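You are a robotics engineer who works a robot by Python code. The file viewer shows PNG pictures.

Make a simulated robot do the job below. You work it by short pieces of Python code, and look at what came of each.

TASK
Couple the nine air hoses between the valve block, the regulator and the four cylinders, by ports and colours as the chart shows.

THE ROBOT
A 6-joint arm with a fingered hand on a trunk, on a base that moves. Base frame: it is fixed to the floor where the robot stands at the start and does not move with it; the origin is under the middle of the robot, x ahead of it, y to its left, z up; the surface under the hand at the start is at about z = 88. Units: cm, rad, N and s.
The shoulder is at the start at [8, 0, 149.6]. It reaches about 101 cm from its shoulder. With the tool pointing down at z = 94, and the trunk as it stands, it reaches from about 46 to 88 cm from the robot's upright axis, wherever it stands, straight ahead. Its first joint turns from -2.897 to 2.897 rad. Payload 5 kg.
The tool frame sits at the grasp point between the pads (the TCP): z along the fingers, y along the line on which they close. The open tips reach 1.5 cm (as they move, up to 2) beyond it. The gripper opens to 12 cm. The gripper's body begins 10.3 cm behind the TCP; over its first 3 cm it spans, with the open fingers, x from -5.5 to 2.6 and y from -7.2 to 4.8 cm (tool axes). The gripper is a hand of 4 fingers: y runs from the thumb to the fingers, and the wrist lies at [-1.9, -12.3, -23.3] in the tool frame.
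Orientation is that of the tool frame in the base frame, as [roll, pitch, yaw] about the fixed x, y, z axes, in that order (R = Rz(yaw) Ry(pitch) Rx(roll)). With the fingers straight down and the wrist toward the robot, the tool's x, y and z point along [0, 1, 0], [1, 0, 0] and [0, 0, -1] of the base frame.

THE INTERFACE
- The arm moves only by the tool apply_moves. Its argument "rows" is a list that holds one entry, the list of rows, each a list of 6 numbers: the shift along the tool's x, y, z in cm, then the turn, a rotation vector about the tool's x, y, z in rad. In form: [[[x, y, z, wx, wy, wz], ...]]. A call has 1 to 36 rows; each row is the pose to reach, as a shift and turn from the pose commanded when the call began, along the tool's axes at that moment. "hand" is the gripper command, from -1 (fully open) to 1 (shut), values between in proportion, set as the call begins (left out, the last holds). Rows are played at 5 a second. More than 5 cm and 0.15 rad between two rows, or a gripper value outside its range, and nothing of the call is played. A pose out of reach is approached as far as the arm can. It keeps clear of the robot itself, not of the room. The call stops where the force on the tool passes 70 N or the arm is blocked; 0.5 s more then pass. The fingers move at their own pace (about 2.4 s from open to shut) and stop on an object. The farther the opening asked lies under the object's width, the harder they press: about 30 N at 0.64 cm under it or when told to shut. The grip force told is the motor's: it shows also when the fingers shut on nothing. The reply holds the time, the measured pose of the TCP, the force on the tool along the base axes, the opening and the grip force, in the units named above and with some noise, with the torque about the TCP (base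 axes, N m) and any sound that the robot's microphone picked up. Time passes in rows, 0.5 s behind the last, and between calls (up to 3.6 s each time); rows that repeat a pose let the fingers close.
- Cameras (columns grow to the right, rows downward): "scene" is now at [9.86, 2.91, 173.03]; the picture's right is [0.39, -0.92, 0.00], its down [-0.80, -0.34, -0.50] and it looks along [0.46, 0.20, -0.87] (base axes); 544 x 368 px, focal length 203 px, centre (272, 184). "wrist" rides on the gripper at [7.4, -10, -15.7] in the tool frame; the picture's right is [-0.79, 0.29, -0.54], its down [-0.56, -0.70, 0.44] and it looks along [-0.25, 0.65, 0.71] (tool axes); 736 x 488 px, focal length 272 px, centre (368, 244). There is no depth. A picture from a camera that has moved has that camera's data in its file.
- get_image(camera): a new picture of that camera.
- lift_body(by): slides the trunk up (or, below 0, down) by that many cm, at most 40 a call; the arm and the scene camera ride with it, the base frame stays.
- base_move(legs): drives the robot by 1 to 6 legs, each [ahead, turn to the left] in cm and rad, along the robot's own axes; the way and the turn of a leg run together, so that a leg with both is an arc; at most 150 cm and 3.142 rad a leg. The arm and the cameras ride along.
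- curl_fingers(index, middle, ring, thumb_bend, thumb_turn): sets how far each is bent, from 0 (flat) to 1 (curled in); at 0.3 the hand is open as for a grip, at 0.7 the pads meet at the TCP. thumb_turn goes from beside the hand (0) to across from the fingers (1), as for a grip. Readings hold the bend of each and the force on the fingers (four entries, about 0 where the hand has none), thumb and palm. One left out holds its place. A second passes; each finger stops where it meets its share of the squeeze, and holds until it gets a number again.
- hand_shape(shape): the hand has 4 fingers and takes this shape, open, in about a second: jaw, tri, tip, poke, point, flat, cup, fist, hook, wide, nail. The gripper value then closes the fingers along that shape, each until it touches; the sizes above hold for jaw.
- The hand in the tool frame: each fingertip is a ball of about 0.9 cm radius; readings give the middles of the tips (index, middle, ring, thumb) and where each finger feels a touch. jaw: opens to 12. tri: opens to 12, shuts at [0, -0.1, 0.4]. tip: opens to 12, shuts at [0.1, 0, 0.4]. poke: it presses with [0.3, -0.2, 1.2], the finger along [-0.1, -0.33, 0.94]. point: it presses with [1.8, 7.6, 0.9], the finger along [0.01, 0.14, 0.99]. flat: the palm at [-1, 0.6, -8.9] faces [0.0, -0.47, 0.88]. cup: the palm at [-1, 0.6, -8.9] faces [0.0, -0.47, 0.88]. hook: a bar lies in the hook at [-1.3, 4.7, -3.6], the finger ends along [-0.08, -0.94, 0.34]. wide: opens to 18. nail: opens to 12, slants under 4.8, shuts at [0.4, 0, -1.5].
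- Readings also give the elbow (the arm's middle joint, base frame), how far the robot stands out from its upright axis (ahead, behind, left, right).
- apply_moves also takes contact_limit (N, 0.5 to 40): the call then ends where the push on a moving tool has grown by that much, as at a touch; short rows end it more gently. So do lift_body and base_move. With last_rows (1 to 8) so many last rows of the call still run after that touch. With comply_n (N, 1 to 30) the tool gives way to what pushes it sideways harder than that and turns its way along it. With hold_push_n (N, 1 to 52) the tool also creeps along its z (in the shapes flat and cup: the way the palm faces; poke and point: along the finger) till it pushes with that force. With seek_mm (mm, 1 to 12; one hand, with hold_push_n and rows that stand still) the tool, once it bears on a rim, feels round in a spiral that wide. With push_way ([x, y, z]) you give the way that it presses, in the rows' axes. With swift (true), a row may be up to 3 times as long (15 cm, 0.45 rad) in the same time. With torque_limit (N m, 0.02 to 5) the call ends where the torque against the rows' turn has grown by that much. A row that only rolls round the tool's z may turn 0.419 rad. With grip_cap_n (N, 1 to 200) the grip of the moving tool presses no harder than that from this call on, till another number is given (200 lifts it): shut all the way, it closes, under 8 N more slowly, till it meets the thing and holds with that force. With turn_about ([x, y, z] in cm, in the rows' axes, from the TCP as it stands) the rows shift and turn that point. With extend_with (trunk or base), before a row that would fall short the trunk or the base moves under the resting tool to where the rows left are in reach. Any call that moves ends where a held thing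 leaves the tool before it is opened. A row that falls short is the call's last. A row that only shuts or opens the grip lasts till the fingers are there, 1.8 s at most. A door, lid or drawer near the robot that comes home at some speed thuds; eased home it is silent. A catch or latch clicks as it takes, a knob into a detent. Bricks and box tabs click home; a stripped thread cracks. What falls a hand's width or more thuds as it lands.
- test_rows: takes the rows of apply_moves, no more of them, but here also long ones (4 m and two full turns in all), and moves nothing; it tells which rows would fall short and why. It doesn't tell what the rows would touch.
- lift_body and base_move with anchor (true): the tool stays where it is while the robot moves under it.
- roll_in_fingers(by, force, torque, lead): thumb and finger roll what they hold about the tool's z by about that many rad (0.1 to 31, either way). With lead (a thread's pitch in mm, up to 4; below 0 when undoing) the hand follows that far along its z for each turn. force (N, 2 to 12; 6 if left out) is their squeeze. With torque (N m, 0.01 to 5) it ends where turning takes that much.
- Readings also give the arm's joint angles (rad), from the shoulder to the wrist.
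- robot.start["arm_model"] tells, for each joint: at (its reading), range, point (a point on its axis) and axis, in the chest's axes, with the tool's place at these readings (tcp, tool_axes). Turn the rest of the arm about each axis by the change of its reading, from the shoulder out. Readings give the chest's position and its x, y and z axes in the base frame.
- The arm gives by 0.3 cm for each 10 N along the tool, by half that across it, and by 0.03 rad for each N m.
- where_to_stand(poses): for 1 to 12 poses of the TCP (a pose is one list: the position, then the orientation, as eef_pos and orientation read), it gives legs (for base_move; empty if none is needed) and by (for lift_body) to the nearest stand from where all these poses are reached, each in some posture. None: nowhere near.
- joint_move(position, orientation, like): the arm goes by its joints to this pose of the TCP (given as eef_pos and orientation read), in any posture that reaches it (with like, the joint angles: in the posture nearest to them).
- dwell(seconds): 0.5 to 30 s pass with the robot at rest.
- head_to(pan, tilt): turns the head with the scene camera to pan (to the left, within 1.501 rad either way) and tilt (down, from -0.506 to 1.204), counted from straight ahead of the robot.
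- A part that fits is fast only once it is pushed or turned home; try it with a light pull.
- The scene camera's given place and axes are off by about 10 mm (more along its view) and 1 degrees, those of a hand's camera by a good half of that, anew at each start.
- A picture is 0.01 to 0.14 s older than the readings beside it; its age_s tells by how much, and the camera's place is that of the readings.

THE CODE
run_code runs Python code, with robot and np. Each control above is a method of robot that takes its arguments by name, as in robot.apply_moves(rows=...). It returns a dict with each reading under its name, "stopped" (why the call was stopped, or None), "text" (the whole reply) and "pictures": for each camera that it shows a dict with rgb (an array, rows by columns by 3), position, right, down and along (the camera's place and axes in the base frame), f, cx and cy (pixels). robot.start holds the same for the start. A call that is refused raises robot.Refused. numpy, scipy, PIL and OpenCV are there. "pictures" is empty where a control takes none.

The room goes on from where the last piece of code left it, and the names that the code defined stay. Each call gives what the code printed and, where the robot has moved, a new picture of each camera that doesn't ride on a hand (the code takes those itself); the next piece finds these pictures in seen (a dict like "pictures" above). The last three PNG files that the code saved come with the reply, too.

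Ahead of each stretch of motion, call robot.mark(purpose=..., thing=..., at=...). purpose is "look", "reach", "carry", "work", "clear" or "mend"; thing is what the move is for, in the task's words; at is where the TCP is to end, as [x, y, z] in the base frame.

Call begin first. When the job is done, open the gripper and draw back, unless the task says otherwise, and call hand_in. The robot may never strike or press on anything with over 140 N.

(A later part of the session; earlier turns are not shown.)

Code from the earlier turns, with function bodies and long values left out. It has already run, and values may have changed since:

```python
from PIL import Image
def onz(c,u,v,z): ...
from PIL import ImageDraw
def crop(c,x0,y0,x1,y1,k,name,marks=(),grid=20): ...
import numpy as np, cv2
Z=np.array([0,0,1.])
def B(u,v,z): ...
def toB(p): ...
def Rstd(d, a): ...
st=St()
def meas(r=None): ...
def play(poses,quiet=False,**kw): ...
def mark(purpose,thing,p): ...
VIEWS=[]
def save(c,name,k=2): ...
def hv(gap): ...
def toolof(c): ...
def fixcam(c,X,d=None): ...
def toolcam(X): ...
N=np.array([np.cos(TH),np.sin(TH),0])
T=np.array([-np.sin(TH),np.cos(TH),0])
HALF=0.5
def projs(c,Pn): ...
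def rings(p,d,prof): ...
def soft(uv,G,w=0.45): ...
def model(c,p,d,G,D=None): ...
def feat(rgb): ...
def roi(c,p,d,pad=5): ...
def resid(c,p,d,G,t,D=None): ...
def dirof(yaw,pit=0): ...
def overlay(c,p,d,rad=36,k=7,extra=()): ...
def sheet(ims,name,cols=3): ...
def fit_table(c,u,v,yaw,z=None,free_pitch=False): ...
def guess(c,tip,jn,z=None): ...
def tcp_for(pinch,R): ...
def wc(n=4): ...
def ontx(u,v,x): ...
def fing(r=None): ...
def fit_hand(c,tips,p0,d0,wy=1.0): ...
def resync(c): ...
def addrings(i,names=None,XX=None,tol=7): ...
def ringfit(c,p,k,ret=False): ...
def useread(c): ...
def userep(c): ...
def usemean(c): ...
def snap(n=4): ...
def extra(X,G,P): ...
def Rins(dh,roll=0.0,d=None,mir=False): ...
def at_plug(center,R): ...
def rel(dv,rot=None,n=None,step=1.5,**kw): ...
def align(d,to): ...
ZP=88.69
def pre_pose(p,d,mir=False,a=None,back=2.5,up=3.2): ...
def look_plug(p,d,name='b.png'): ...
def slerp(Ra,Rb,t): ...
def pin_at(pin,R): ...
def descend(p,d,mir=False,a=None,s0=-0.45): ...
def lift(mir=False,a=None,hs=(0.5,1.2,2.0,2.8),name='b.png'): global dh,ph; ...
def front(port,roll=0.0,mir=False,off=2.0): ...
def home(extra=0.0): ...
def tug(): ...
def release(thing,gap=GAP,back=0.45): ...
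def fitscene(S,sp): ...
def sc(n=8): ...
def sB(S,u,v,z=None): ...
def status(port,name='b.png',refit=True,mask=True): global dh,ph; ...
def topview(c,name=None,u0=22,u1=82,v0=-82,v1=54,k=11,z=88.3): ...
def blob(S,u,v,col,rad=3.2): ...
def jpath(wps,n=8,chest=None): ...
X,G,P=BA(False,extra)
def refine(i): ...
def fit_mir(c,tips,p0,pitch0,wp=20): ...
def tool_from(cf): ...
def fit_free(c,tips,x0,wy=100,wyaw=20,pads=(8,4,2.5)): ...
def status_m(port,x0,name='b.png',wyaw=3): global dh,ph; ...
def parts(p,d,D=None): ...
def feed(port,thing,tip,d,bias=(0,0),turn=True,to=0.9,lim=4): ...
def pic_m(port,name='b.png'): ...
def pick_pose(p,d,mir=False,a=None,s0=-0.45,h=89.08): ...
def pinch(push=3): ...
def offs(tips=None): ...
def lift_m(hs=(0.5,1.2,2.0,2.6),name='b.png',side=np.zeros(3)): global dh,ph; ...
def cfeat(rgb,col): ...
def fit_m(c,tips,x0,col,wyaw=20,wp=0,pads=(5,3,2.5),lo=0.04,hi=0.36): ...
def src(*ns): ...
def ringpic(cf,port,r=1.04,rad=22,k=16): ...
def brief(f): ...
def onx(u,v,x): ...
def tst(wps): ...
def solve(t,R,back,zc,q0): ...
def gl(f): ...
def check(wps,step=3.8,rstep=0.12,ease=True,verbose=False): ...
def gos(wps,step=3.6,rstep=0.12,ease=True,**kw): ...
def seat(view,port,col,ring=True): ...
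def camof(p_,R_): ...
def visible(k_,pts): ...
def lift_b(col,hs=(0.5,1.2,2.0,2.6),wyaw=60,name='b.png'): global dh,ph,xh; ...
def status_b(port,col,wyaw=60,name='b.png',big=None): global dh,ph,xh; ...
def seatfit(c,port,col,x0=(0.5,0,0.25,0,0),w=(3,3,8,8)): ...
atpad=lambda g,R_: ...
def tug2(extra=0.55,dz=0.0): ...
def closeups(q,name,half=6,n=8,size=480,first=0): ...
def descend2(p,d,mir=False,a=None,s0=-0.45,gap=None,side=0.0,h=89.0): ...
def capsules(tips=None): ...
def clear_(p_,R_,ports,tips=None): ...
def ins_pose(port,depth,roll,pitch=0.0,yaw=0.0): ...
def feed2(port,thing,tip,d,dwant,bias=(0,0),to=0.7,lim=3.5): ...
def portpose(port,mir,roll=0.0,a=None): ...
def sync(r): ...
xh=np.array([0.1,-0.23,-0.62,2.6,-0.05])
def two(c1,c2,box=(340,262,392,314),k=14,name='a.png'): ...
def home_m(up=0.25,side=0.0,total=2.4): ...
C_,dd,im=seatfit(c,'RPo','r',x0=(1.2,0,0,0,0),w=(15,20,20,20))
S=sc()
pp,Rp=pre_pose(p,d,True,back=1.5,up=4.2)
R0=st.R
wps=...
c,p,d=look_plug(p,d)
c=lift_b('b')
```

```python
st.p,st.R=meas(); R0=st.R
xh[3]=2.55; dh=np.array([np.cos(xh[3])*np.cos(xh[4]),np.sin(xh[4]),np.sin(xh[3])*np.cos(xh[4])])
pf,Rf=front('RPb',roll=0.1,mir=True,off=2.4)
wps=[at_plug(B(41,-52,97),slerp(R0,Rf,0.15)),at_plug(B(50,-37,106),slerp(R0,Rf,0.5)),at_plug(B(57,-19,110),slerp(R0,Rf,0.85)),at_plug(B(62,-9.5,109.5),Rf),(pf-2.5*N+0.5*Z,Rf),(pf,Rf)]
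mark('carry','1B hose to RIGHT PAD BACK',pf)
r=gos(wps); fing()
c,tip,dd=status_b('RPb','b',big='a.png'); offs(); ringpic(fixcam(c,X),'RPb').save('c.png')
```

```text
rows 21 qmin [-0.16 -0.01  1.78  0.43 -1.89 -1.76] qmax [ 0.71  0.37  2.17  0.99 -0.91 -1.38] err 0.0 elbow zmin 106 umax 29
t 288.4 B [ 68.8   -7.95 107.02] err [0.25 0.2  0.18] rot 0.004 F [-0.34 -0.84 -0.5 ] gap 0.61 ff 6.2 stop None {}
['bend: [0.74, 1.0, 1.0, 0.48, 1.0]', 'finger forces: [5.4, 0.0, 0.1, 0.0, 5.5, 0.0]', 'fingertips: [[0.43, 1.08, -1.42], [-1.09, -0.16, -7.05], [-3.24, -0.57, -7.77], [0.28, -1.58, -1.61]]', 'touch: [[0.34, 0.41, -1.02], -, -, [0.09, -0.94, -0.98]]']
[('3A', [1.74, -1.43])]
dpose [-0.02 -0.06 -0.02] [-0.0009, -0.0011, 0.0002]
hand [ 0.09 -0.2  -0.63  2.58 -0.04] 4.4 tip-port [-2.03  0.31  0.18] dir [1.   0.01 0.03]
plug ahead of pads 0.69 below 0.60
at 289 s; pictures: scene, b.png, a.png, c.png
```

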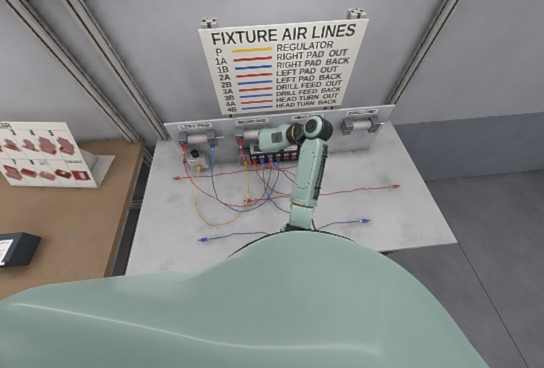

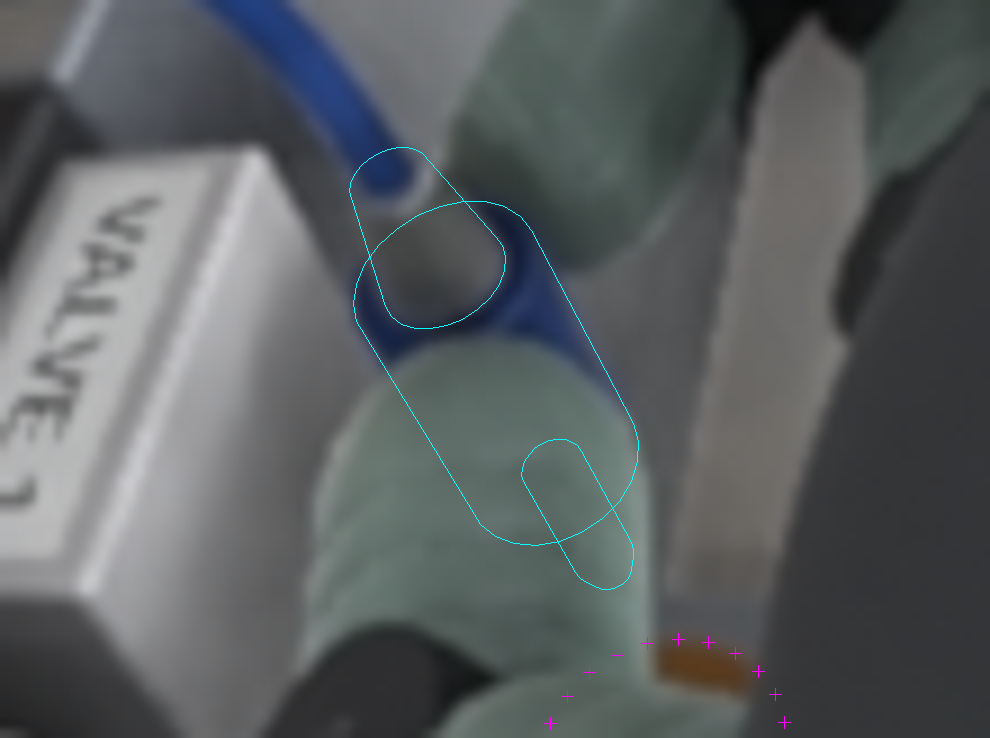

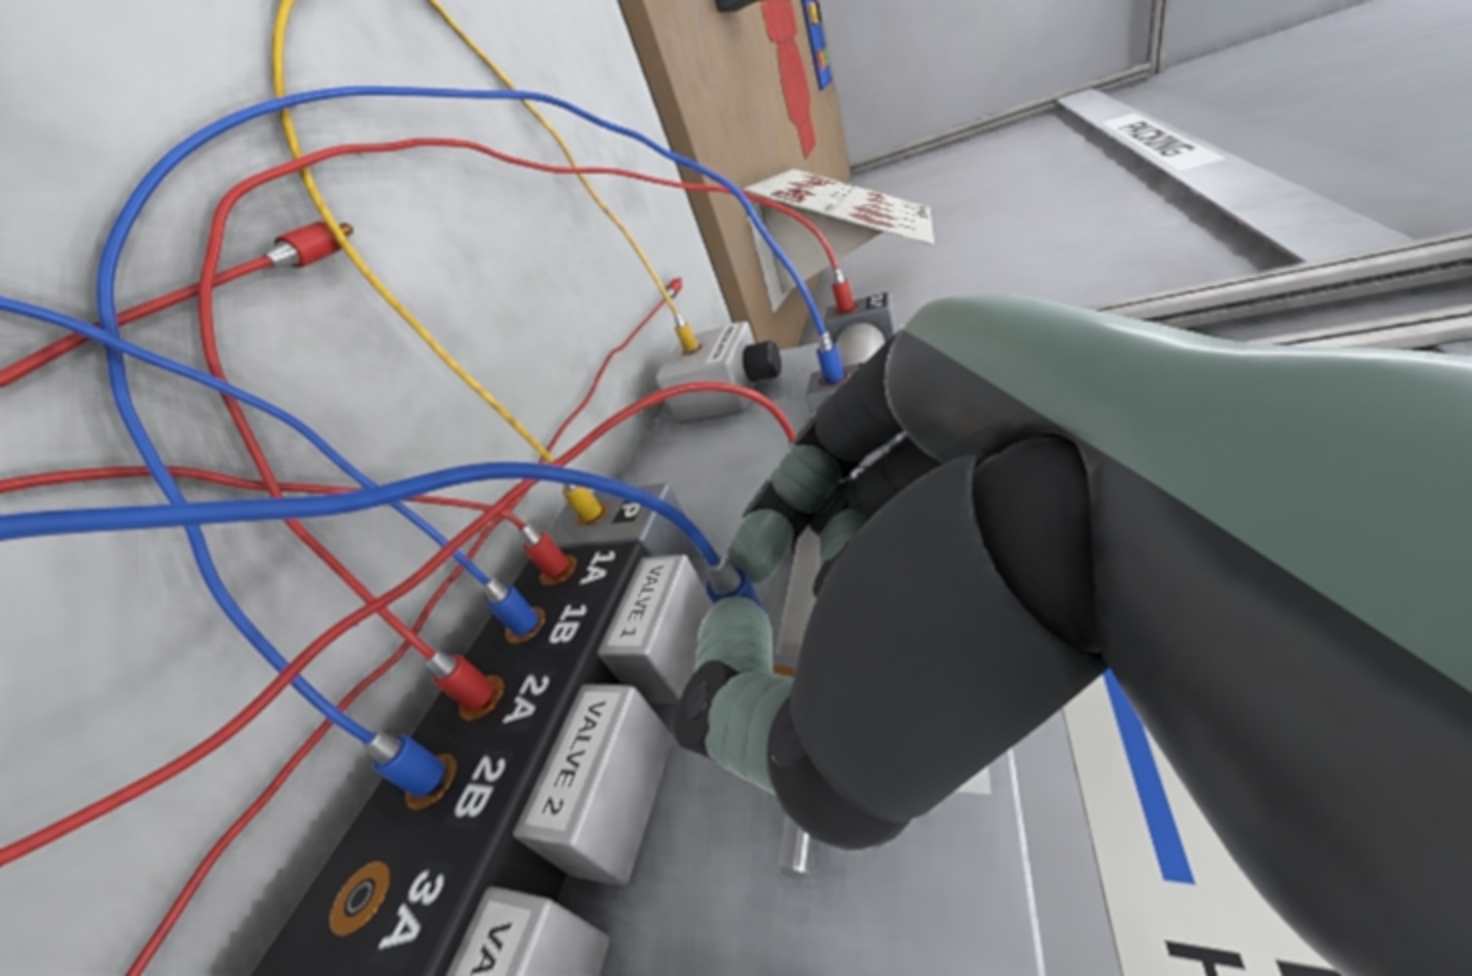

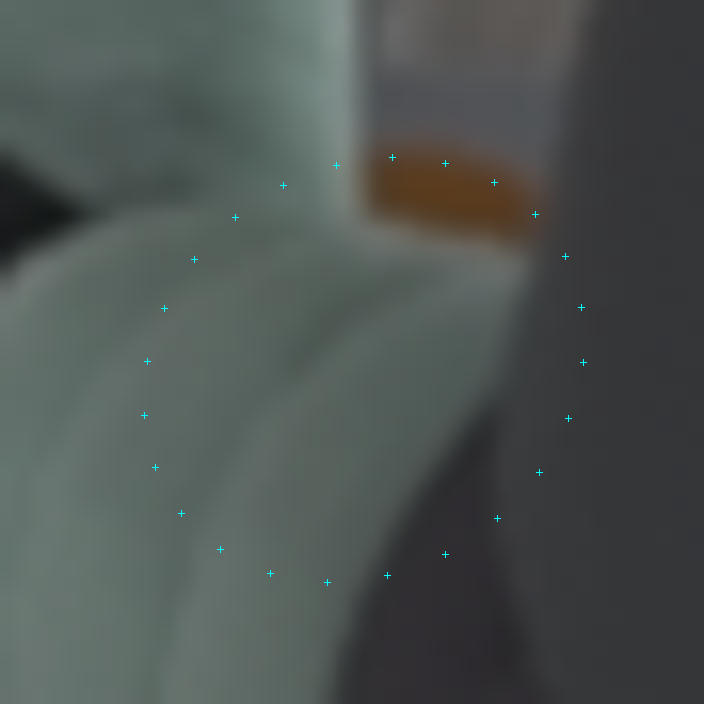

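```python
dep=feed('RPb','1B hose into RIGHT PAD BACK',tip,dd,bias=(0.0,0.04),to=0.7); fing()
c,tip,dd=status_b('RPb','b'); offs()
```

```text
t 291.2 B [ 71.45  -8.36 106.6 ] err [0. 0. 0.] rot 0.000 F [-0.35  0.19  0.1 ] gap 0.0 ff 3.8 stop stopped in row 8: the held thing left the tool; the commanded pose is now the measured one {'heard': 'thud'}
depth 0.63
['bend: [0.75, 0.93, 0.95, 0.53, 1.0]', 'finger forces: [0.1, 0.0, 0.1, 0.0, 0.0, 0.1]', 'fingertips: [[0.61, 0.75, -1.4], [-1.21, -0.52, -5.63], [-3.32, -0.77, -6.67], [0.31, -0.91, -1.59]]', 'heard: thud']
[('3A', [0.54, -0.66])]
dpose [-0.   -0.03 -0.  ] [-0.0004, -0.0003, -0.0001]
hand [-0.57 -0.03  0.74  3.5  -0.04] 0.1 tip-port [1.   0.02 0.96] dir [ 0.6  -0.09  0.79]
plug ahead of pads 0.17 below 2.45
at 291 s; pictures: scene, b.png
```

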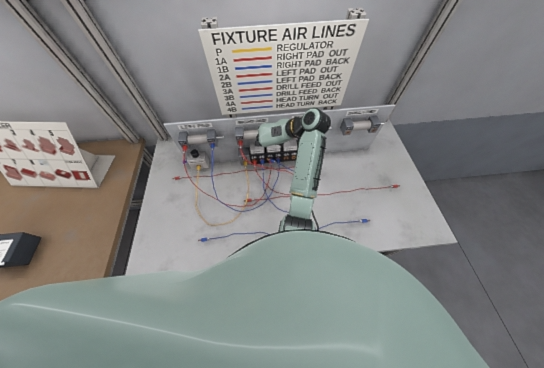

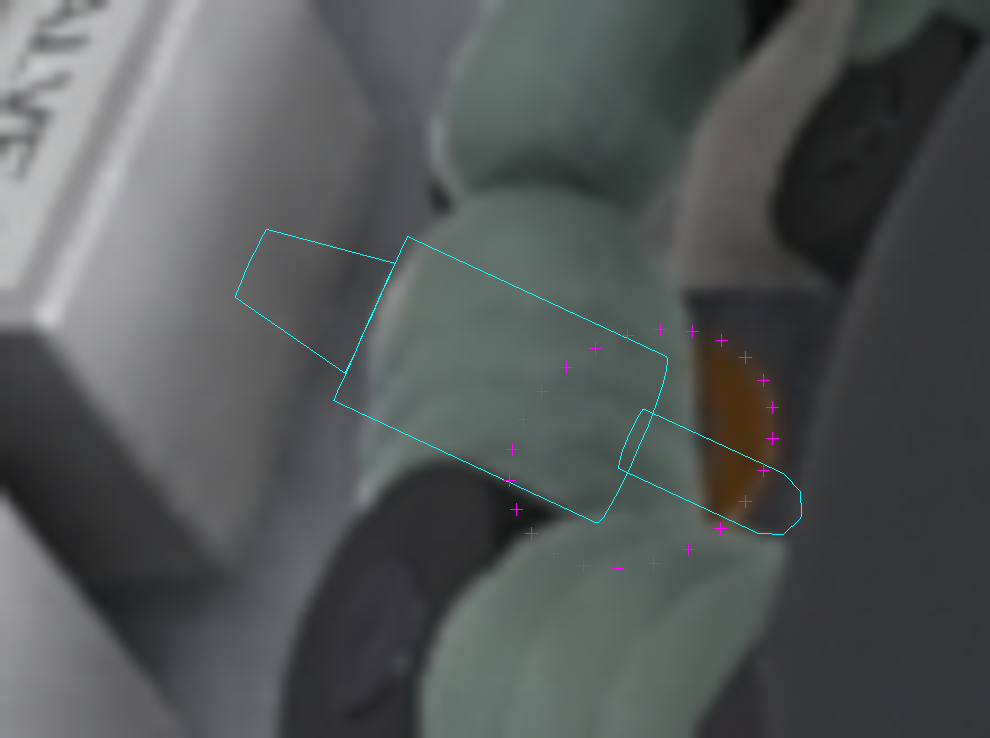

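```python
print(st.log[-1]); save(c,'a.png',2); S=sc(); topview(S,'c.png')
```

```text
t: 291.2
eef_pos: [66.71, 26.92, 106.6]
orientation: [3.024, 0.568, -2.666]
wrist_force: [-0.4, 0.0, 0.1]
moment: [0.01, 0.01, -0.01]
finger_gap: 0.0
finger_force: 3.8
shape: nail
bend: [0.75, 0.93, 0.95, 0.53, 1.0]
finger forces: [0.1, 0.0, 0.1, 0.0, 0.0, 0.1]
fingertips: [[0.61, 0.75, -1.4], [-1.21, -0.52, -5.63], [-3.32, -0.77, -6.67], [0.31, -0.91, -1.59]]
joint angles: [-0.182, 0.438, 0.0, 1.674, 0.904, -1.742, -1.763]
elbow: [33.94, 3.86, 111.44]
joints allow a turn about the tool's z of: [3.665, -0.524]
trunk travel left (down, up): [-74.9, 9.1]
robot x, y, heading: [5.55, 0.0, 0.0]
stands out: [64.6, 29.6, 33.8, 33.8]
chest position: [5.51, -0.11, 146.96]
chest axes: [[1.0, -0.0039, -0.0002], [0.0039, 1.0, -0.0002], [0.0002, 0.0002, 1.0]]
head pan, tilt: [0.403, 1.047]
heard: thud
stopped in row 8: the held thing left the tool; the commanded pose is now the measured one
at 291 s; pictures: a.png, c.png
```

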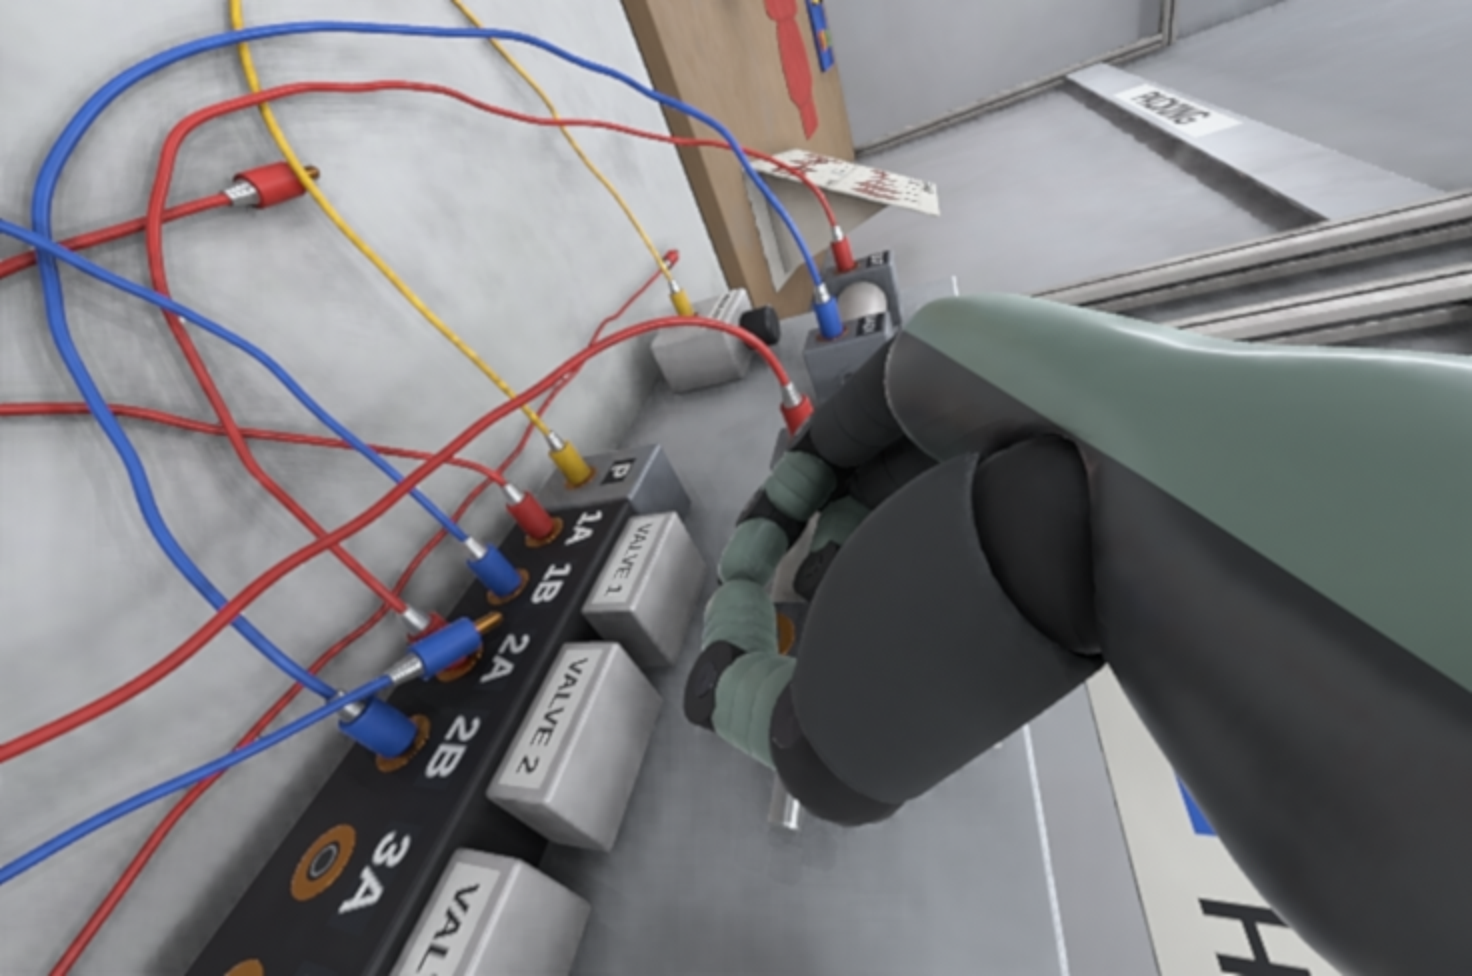

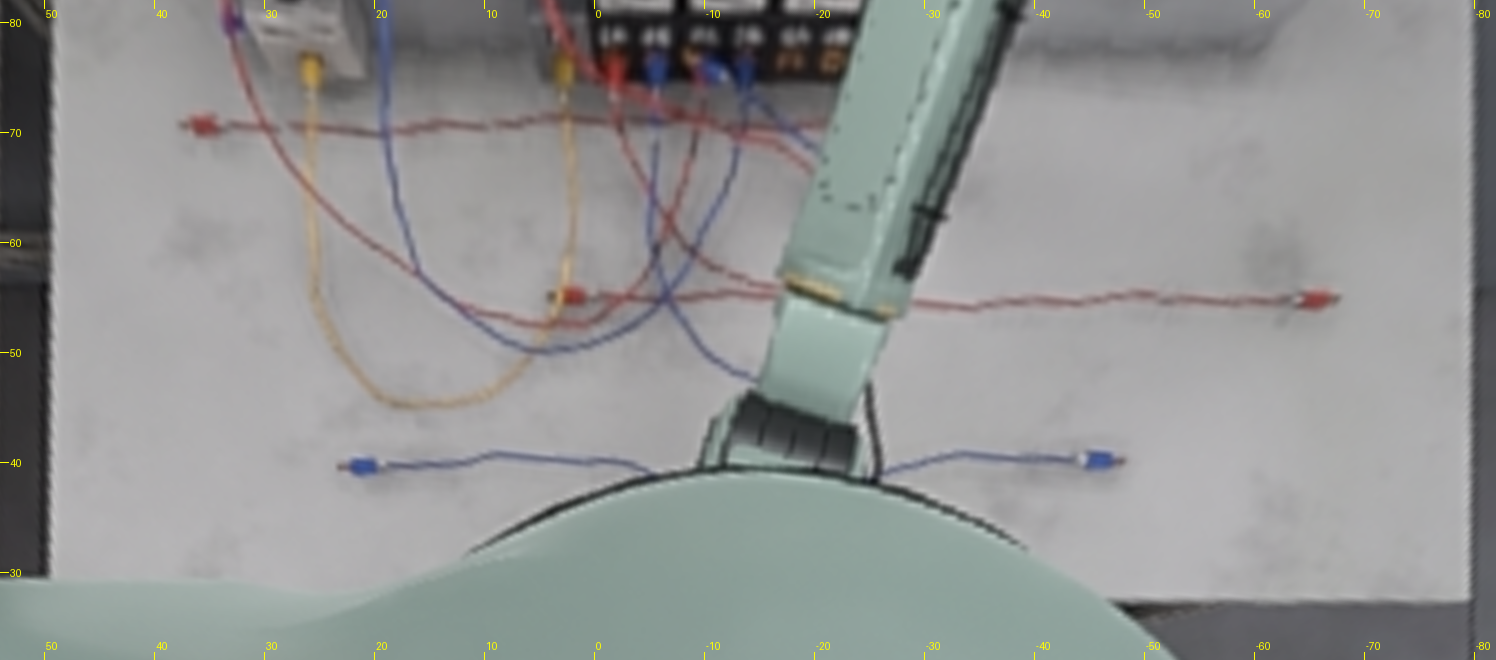

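```python
cA=c; st.p,st.R=meas(); R0=st.R; Rg=Rstd(dirof(0.9),0.45)
tgt=pin_at(B(59,-25,103),Rg)
mark('mend','dropped end of the 1B hose',tgt[0])
wps=[(st.p-4*N+2*Z-1*T,slerp(R0,Rg,0.06)),(B(60,-17,108),slerp(R0,Rg,0.55)),tgt]
r=gos(wps,hand=hv(2.5)); cB=snap(8); save(cB,'a.png',2); S=sc(); topview(S,'c.png')
```

```text
rows 22 qmin [-0.16  0.04  1.72  0.3  -1.77 -1.72] qmax [ 0.08  0.42  2.18  0.94 -1.42  0.31] err 0.0 elbow zmin 106 umax 31
t 296.1 B [ 59.29 -24.93 101.52] err [-0.03 -0.09  0.07] rot 0.006 F [ 0.69 -0.83 -0.8 ] gap 2.58 ff 0.1 stop None {}
at 296 s; pictures: scene, a.png, c.png
```

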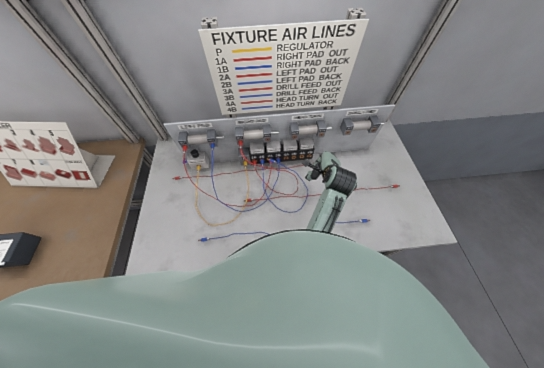

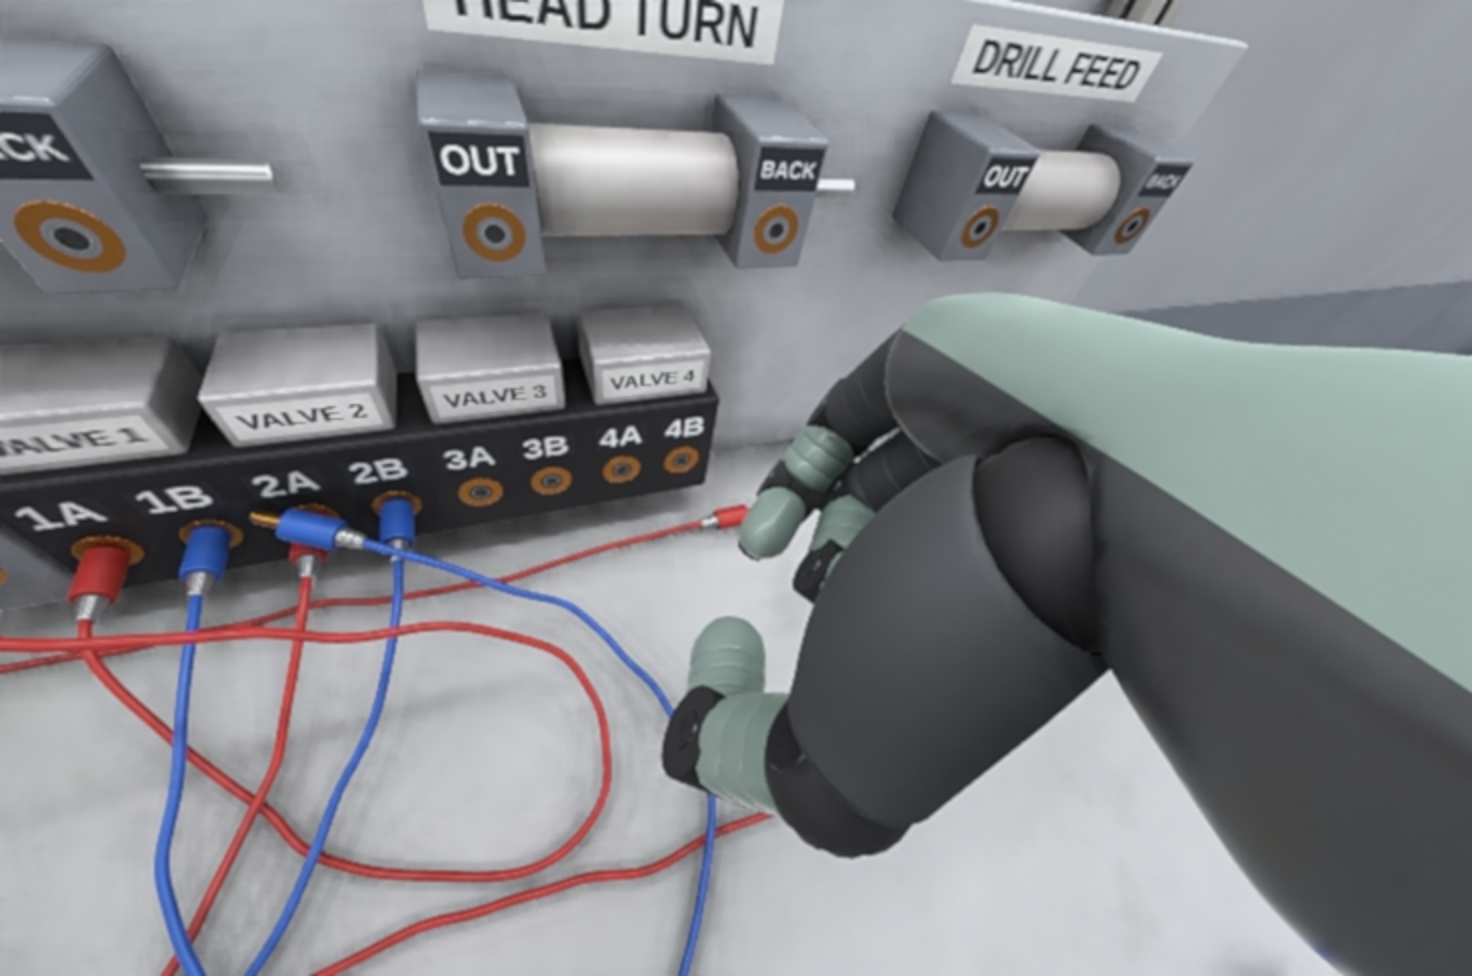

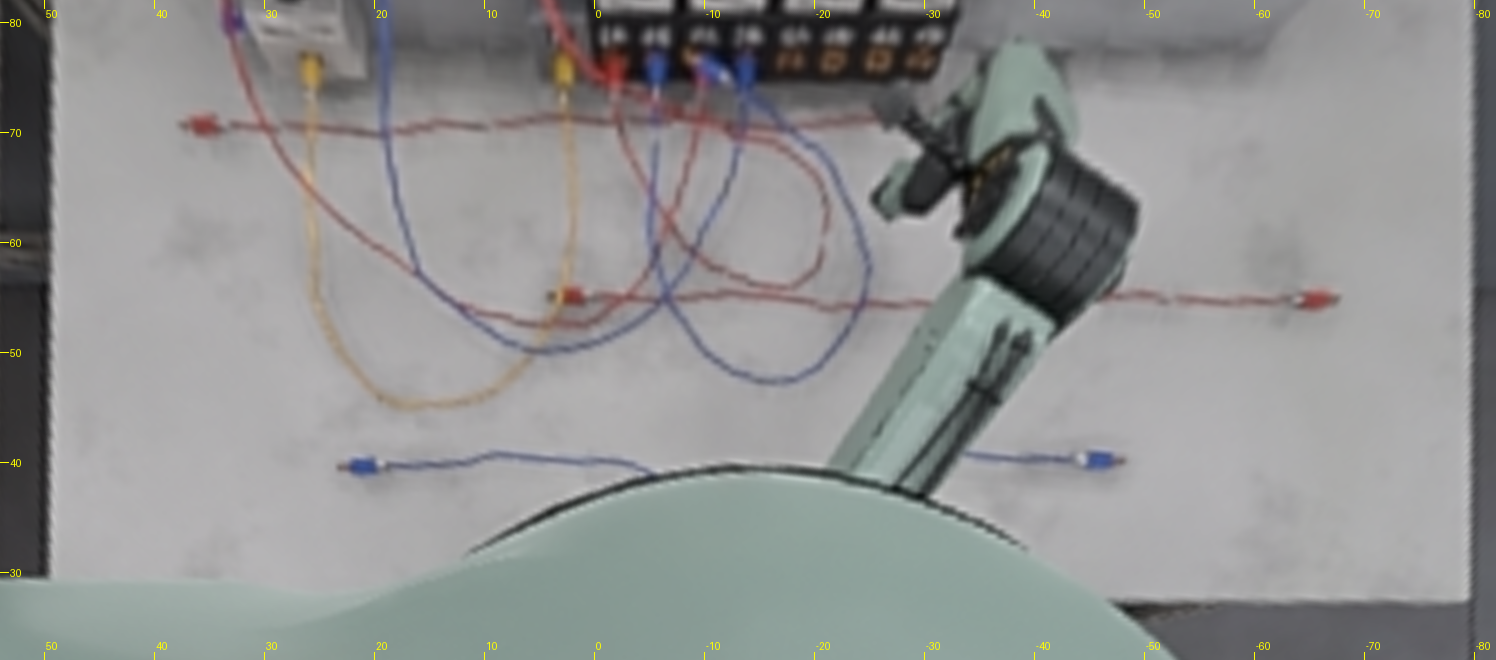

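```python
iB=len(VIEWS)-1; print(addrings(iB)); fB=refine(iB); fA=refine(iB-1)
def curve3d(f1,pts1,f2,pts2,zr=(88,110)):
    pts2=np.array(pts2,float); dense=np.concatenate([np.linspace(a,b,40) for a,b in zip(pts2[:-1],pts2[1:])]); o=[]
    for u_,v_ in pts1:
        zs=np.arange(*zr,0.05); W=np.array([onz(f1,u_+HALF,v_+HALF,z_) for z_ in zs]); uv=projs(f2,W)
        dd_=np.linalg.norm(uv[:,None]-dense[None],axis=2).min(1); j=dd_.argmin(); o.append(W[j]); print((u_,v_),toB(W[j]).round(2),round(dd_[j],1))
    return np.array(o)
h=lambda L:[((x-0.5)/2,(y-0.5)/2) for x,y in L]
bA=h([(500,618),(445,648),(392,678),(330,708),(250,752),(200,774),(120,812),(60,846),(0,878)])
bB=h([(254,518),(313,528),(362,543),(400,553),(450,567),(500,586),(555,601),(600,630),(640,675)])
H1=curve3d(fB,bB,fA,bA,(88,100))
rA=h([(560,368),(480,425),(400,492),(330,540),(270,578),(200,638),(140,686),(70,720),(0,750)])
rB=h([(300,634),(370,635),(440,626),(500,634),(560,654),(595,705)])
H2=curve3d(fB,rB,fA,rA,(88,103))
```

```text
[('3A', [0.09, 0.01]), ('3B', [0.19, -0.02]), ('4A', [0.14, 0.02]), ('4B', [0.27, 0.07]), ('RPb', [-0.23, -0.58]), ('HTo', [0.23, -0.48]), ('HTb', [0.41, -0.44]), ('DFo', [0.64, -0.53])]
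dpose [ 0.02  0.01 -0.06] [0.0006, -0.0006, 0.0002]
dpose [-0.   -0.03 -0.  ] [-0.0004, -0.0003, -0.0001]
(126.75, 258.75) [73.39 -7.07 93.7 ] 0.3
(156.25, 263.75) [71.33 -9.92 94.7 ] 0.4
(180.75, 271.25) [ 71.04 -11.44  93.35] 0.1
(199.75, 276.25) [ 69.77 -13.14  93.7 ] 0.2
(224.75, 283.25) [ 68.93 -15.07  92.95] 0.4
(249.75, 292.75) [ 67.94 -17.07  91.85] 0.3
(277.25, 300.25) [ 67.55 -19.49  89.75] 2.9
(299.75, 314.75) [ 66.05 -21.56  88.  ] 110.2
(319.75, 337.25) [ 62.89 -23.05  88.  ] 291.1
(149.75, 316.75) [ 64.37 -11.02  97.35] 0.2
(184.75, 317.25) [ 64.44 -12.76  96.05] 0.5
(219.75, 312.75) [ 64.49 -15.02  95.4 ] 0.1
(249.75, 316.75) [ 63.88 -17.11  94.65] 0.2
(279.75, 326.75) [ 65.28 -19.24  88.  ] 70.4
(297.25, 352.25) [ 62.05 -20.47  88.  ] 201.2
at 296 s; pictures: none, as the robot has not moved
```

```python
gpt=B(67.8,-17.5,91.65); Rg=Rstd(dirof(0.68),0.42); zt=Rg[:,2]; yt=Rg[:,1]
tgt=atpad(gpt-0.3*Z,Rg)
st.p,st.R=meas()
wps=[(tgt[0]-5*zt+1.0*yt+1*Z,Rg),(tgt[0]-2.0*zt+0.2*yt,Rg),tgt]
r=gos(wps,step=2.5); fing(); c=snap(6); cf=fixcam(c,X)
im=Image.fromarray(c['rgb']).crop((200,180,520,440)).resize((1280,1040),Image.BICUBIC); dr=ImageDraw.Draw(im)
for q_ in projs(cf,np.r_[H1[3:7],[gpt]]): x_,y_=(q_[0]-200+.5)*4,(q_[1]-180+.5)*4; dr.ellipse([x_-3,y_-3,x_+3,y_+3],fill=(255,255,0))
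im.save('a.png')
```

```text
rows 10 qmin [-0.29  0.05  1.72 -0.15 -1.41  0.33] qmax [ 0.06  0.09  2.09  0.28 -1.05  0.85] err 0.0 elbow zmin 107 umax 19
t 298.6 B [ 67.91 -17.44  89.64] err [-0.19  0.03 -0.11] rot 0.007 F [ 0.45 -0.02 -0.3 ] gap 2.58 ff 0.1 stop None {}
['bend: [0.72, 0.93, 0.95, 0.48, 1.0]', 'finger forces: [0.0, 0.0, 0.1, 0.0, 0.1, 0.0]', 'fingertips: [[0.42, 2.17, -1.5], [-1.22, -0.41, -5.5], [-3.26, -0.83, -6.53], [0.29, -2.29, -1.7]]']
at 299 s; pictures: scene, a.png
```

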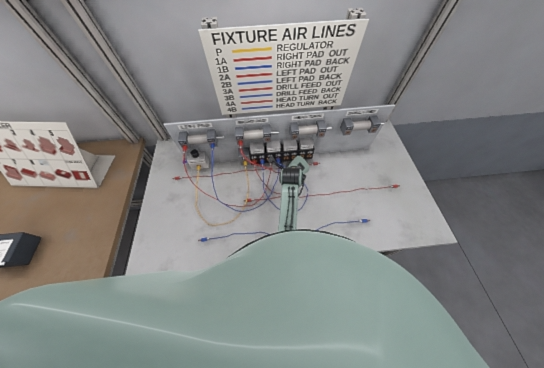

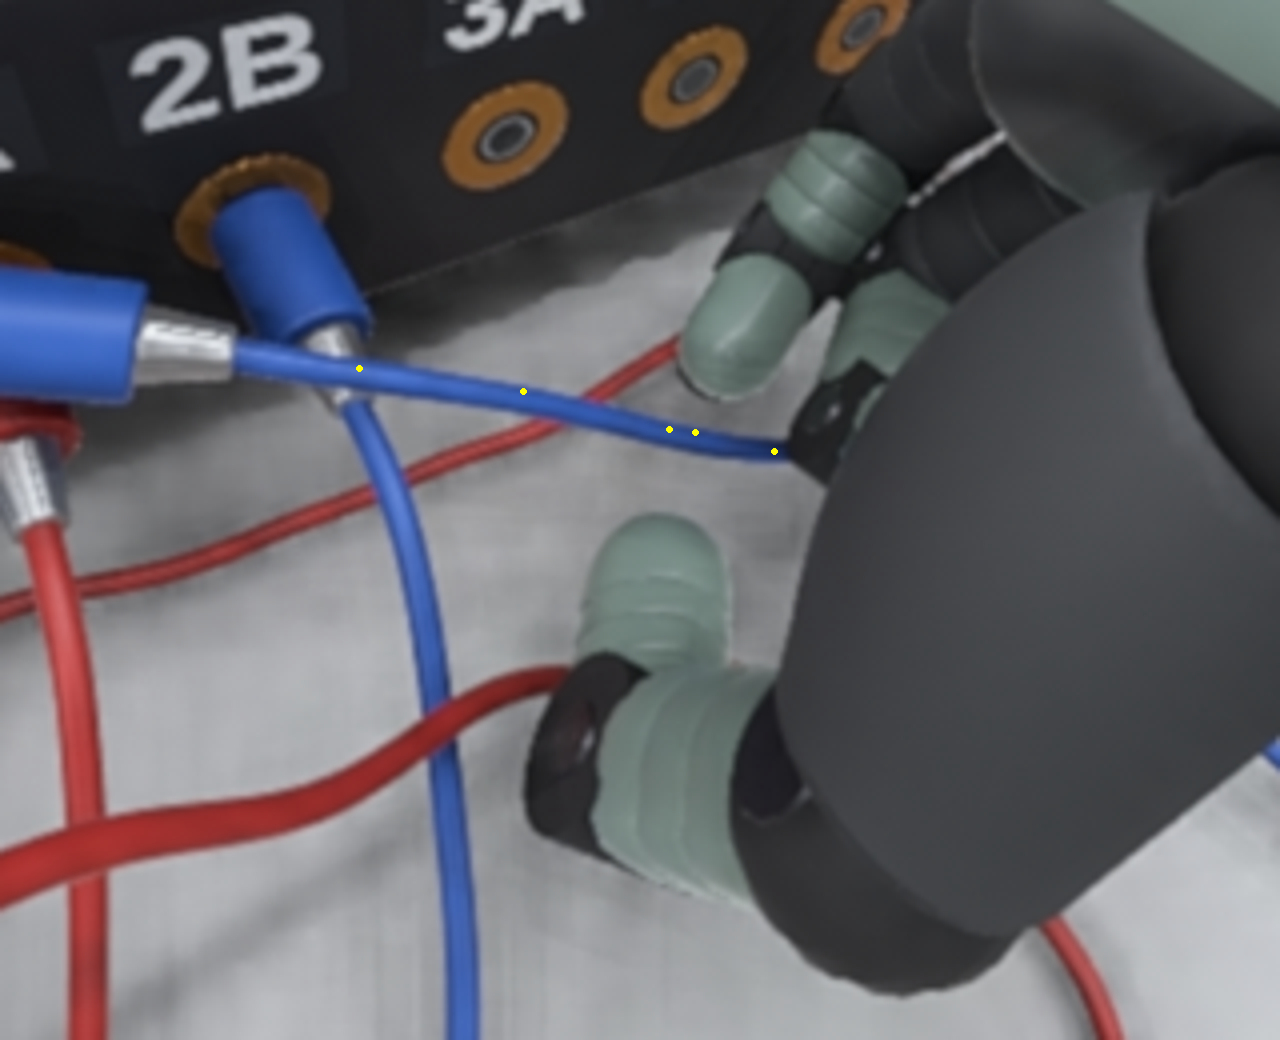

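```python
p0=st.p+0.15*yt
r=play([(p0,st.R)]*5,hand=1,grip_cap_n=10); fing(); c=snap(4); crop(c,200,180,520,440,4,'a.png',grid=0)
```

```text
t 300.1 B [ 68.08 -17.57  89.64] err [-0.12  0.02 -0.11] rot 0.007 F [ 0.12  0.85 -0.7 ] gap 0.02 ff 0.0 stop None {}
['bend: [0.76, 0.93, 0.95, 0.53, 1.0]', 'finger forces: [0.0, 0.1, 0.1, 0.1, 0.0, 0.0]', 'fingertips: [[0.64, 0.4, -1.45], [-1.2, -0.5, -5.64], [-3.26, -0.83, -6.53], [0.24, -1.0, -1.61]]']
at 300 s; pictures: scene, a.png
```

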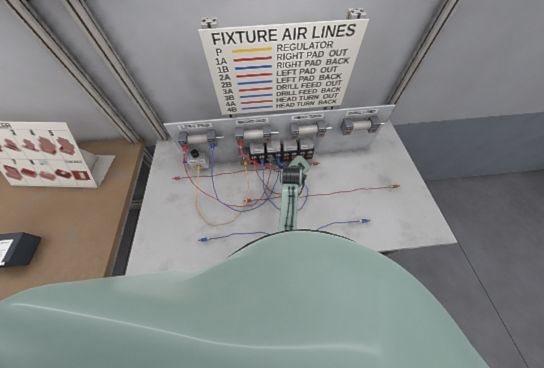

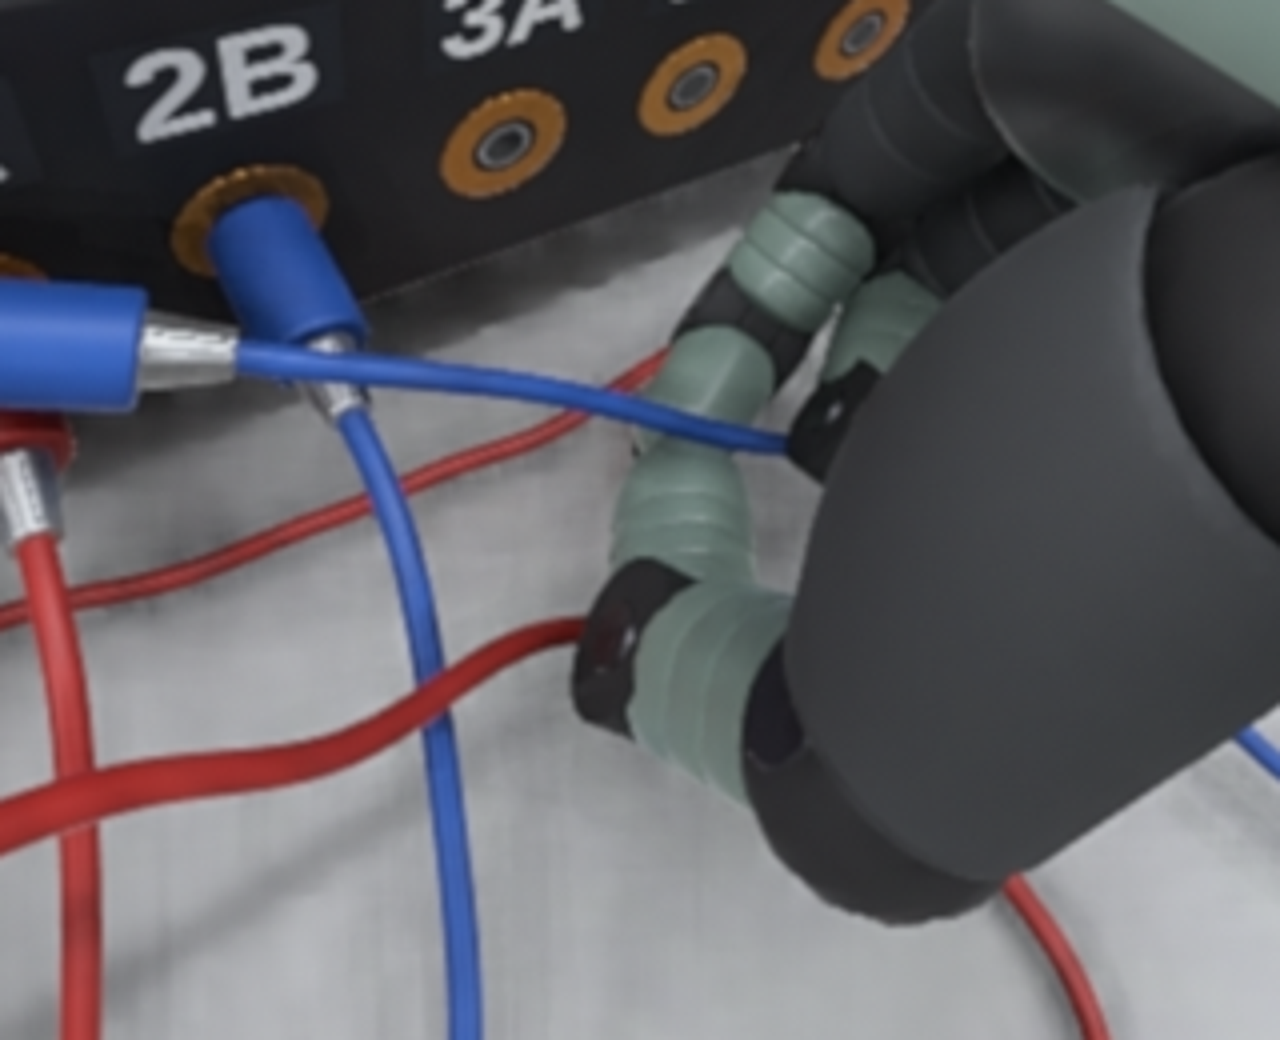

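```python
p0=st.p.copy()
r=play([(p0,st.R)]*2+[(p0-0.4*zt+0.1*Z,st.R),(p0-0.5*zt+0.22*Z,st.R)],hand=hv(1.4),quiet=True)
r=play([(st.p,st.R)]*5,hand=1,grip_cap_n=10); fing(); c=snap(4); crop(c,200,180,520,440,4,'a.png',grid=0)
```

```text
t 303.9 B [ 68.01 -17.67  90.26] err [-0.03  0.05 -0.17] rot 0.007 F [ 0.12 -0.41 -0.8 ] gap 0.01 ff 10.1 stop None {}
['bend: [0.75, 0.99, 1.0, 0.53, 1.0]', 'finger forces: [0.1, 0.0, 0.1, 0.0, 0.1, 0.1]', 'fingertips: [[0.61, 0.73, -1.43], [-1.07, -0.41, -6.65], [-3.32, -0.68, -7.39], [0.23, -1.01, -1.64]]']
at 304 s; pictures: scene, a.png
```

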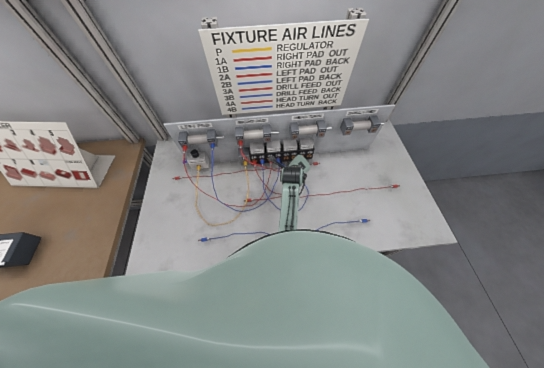

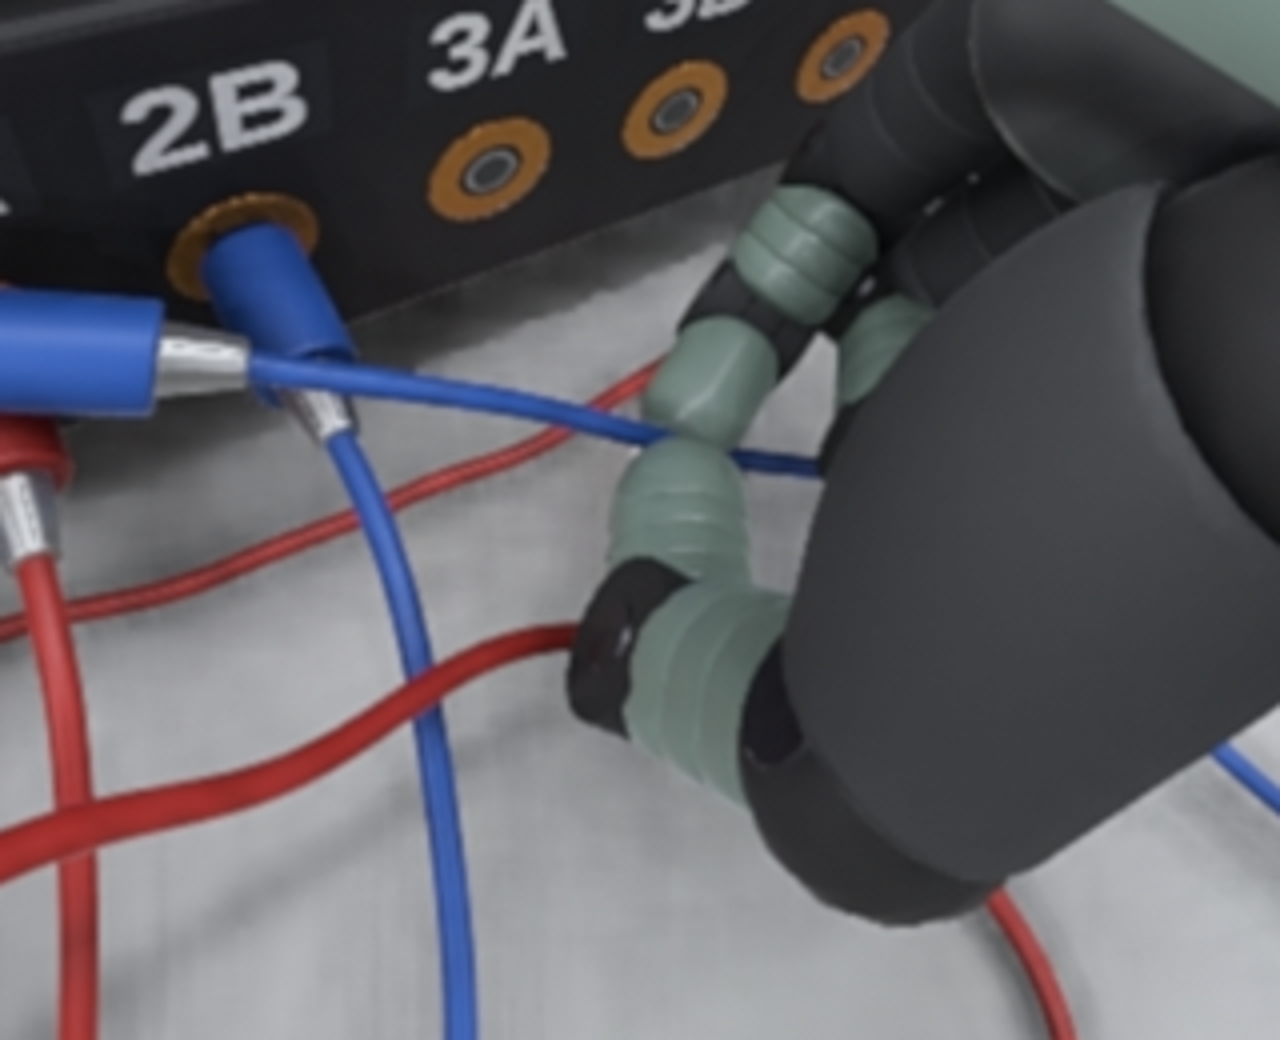

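```python
p0=st.p.copy(); dg=dirof(1.0)
r=play([(p0+0.7*Z,st.R),(p0+1.4*Z-0.2*dg,st.R),(p0+2.2*Z-0.5*dg,st.R)]); fing(); c=snap(4); crop(c,160,160,520,440,4,'a.png',grid=0)
```

```text
t 305.1 B [ 67.54 -18.11  92.43] err [-0.23  0.03 -0.2 ] rot 0.008 F [ 0.48 -0.38 -0.4 ] gap 0.01 ff 10.0 stop None {}
['bend: [0.75, 1.0, 1.0, 0.53, 1.0]', 'finger forces: [0.0, 0.1, 0.0, 0.1, 0.1, 0.0]', 'fingertips: [[0.61, 0.73, -1.43], [-1.16, -0.29, -7.03], [-3.29, -0.55, -7.67], [0.23, -1.01, -1.64]]']
at 305 s; pictures: scene, a.png
```

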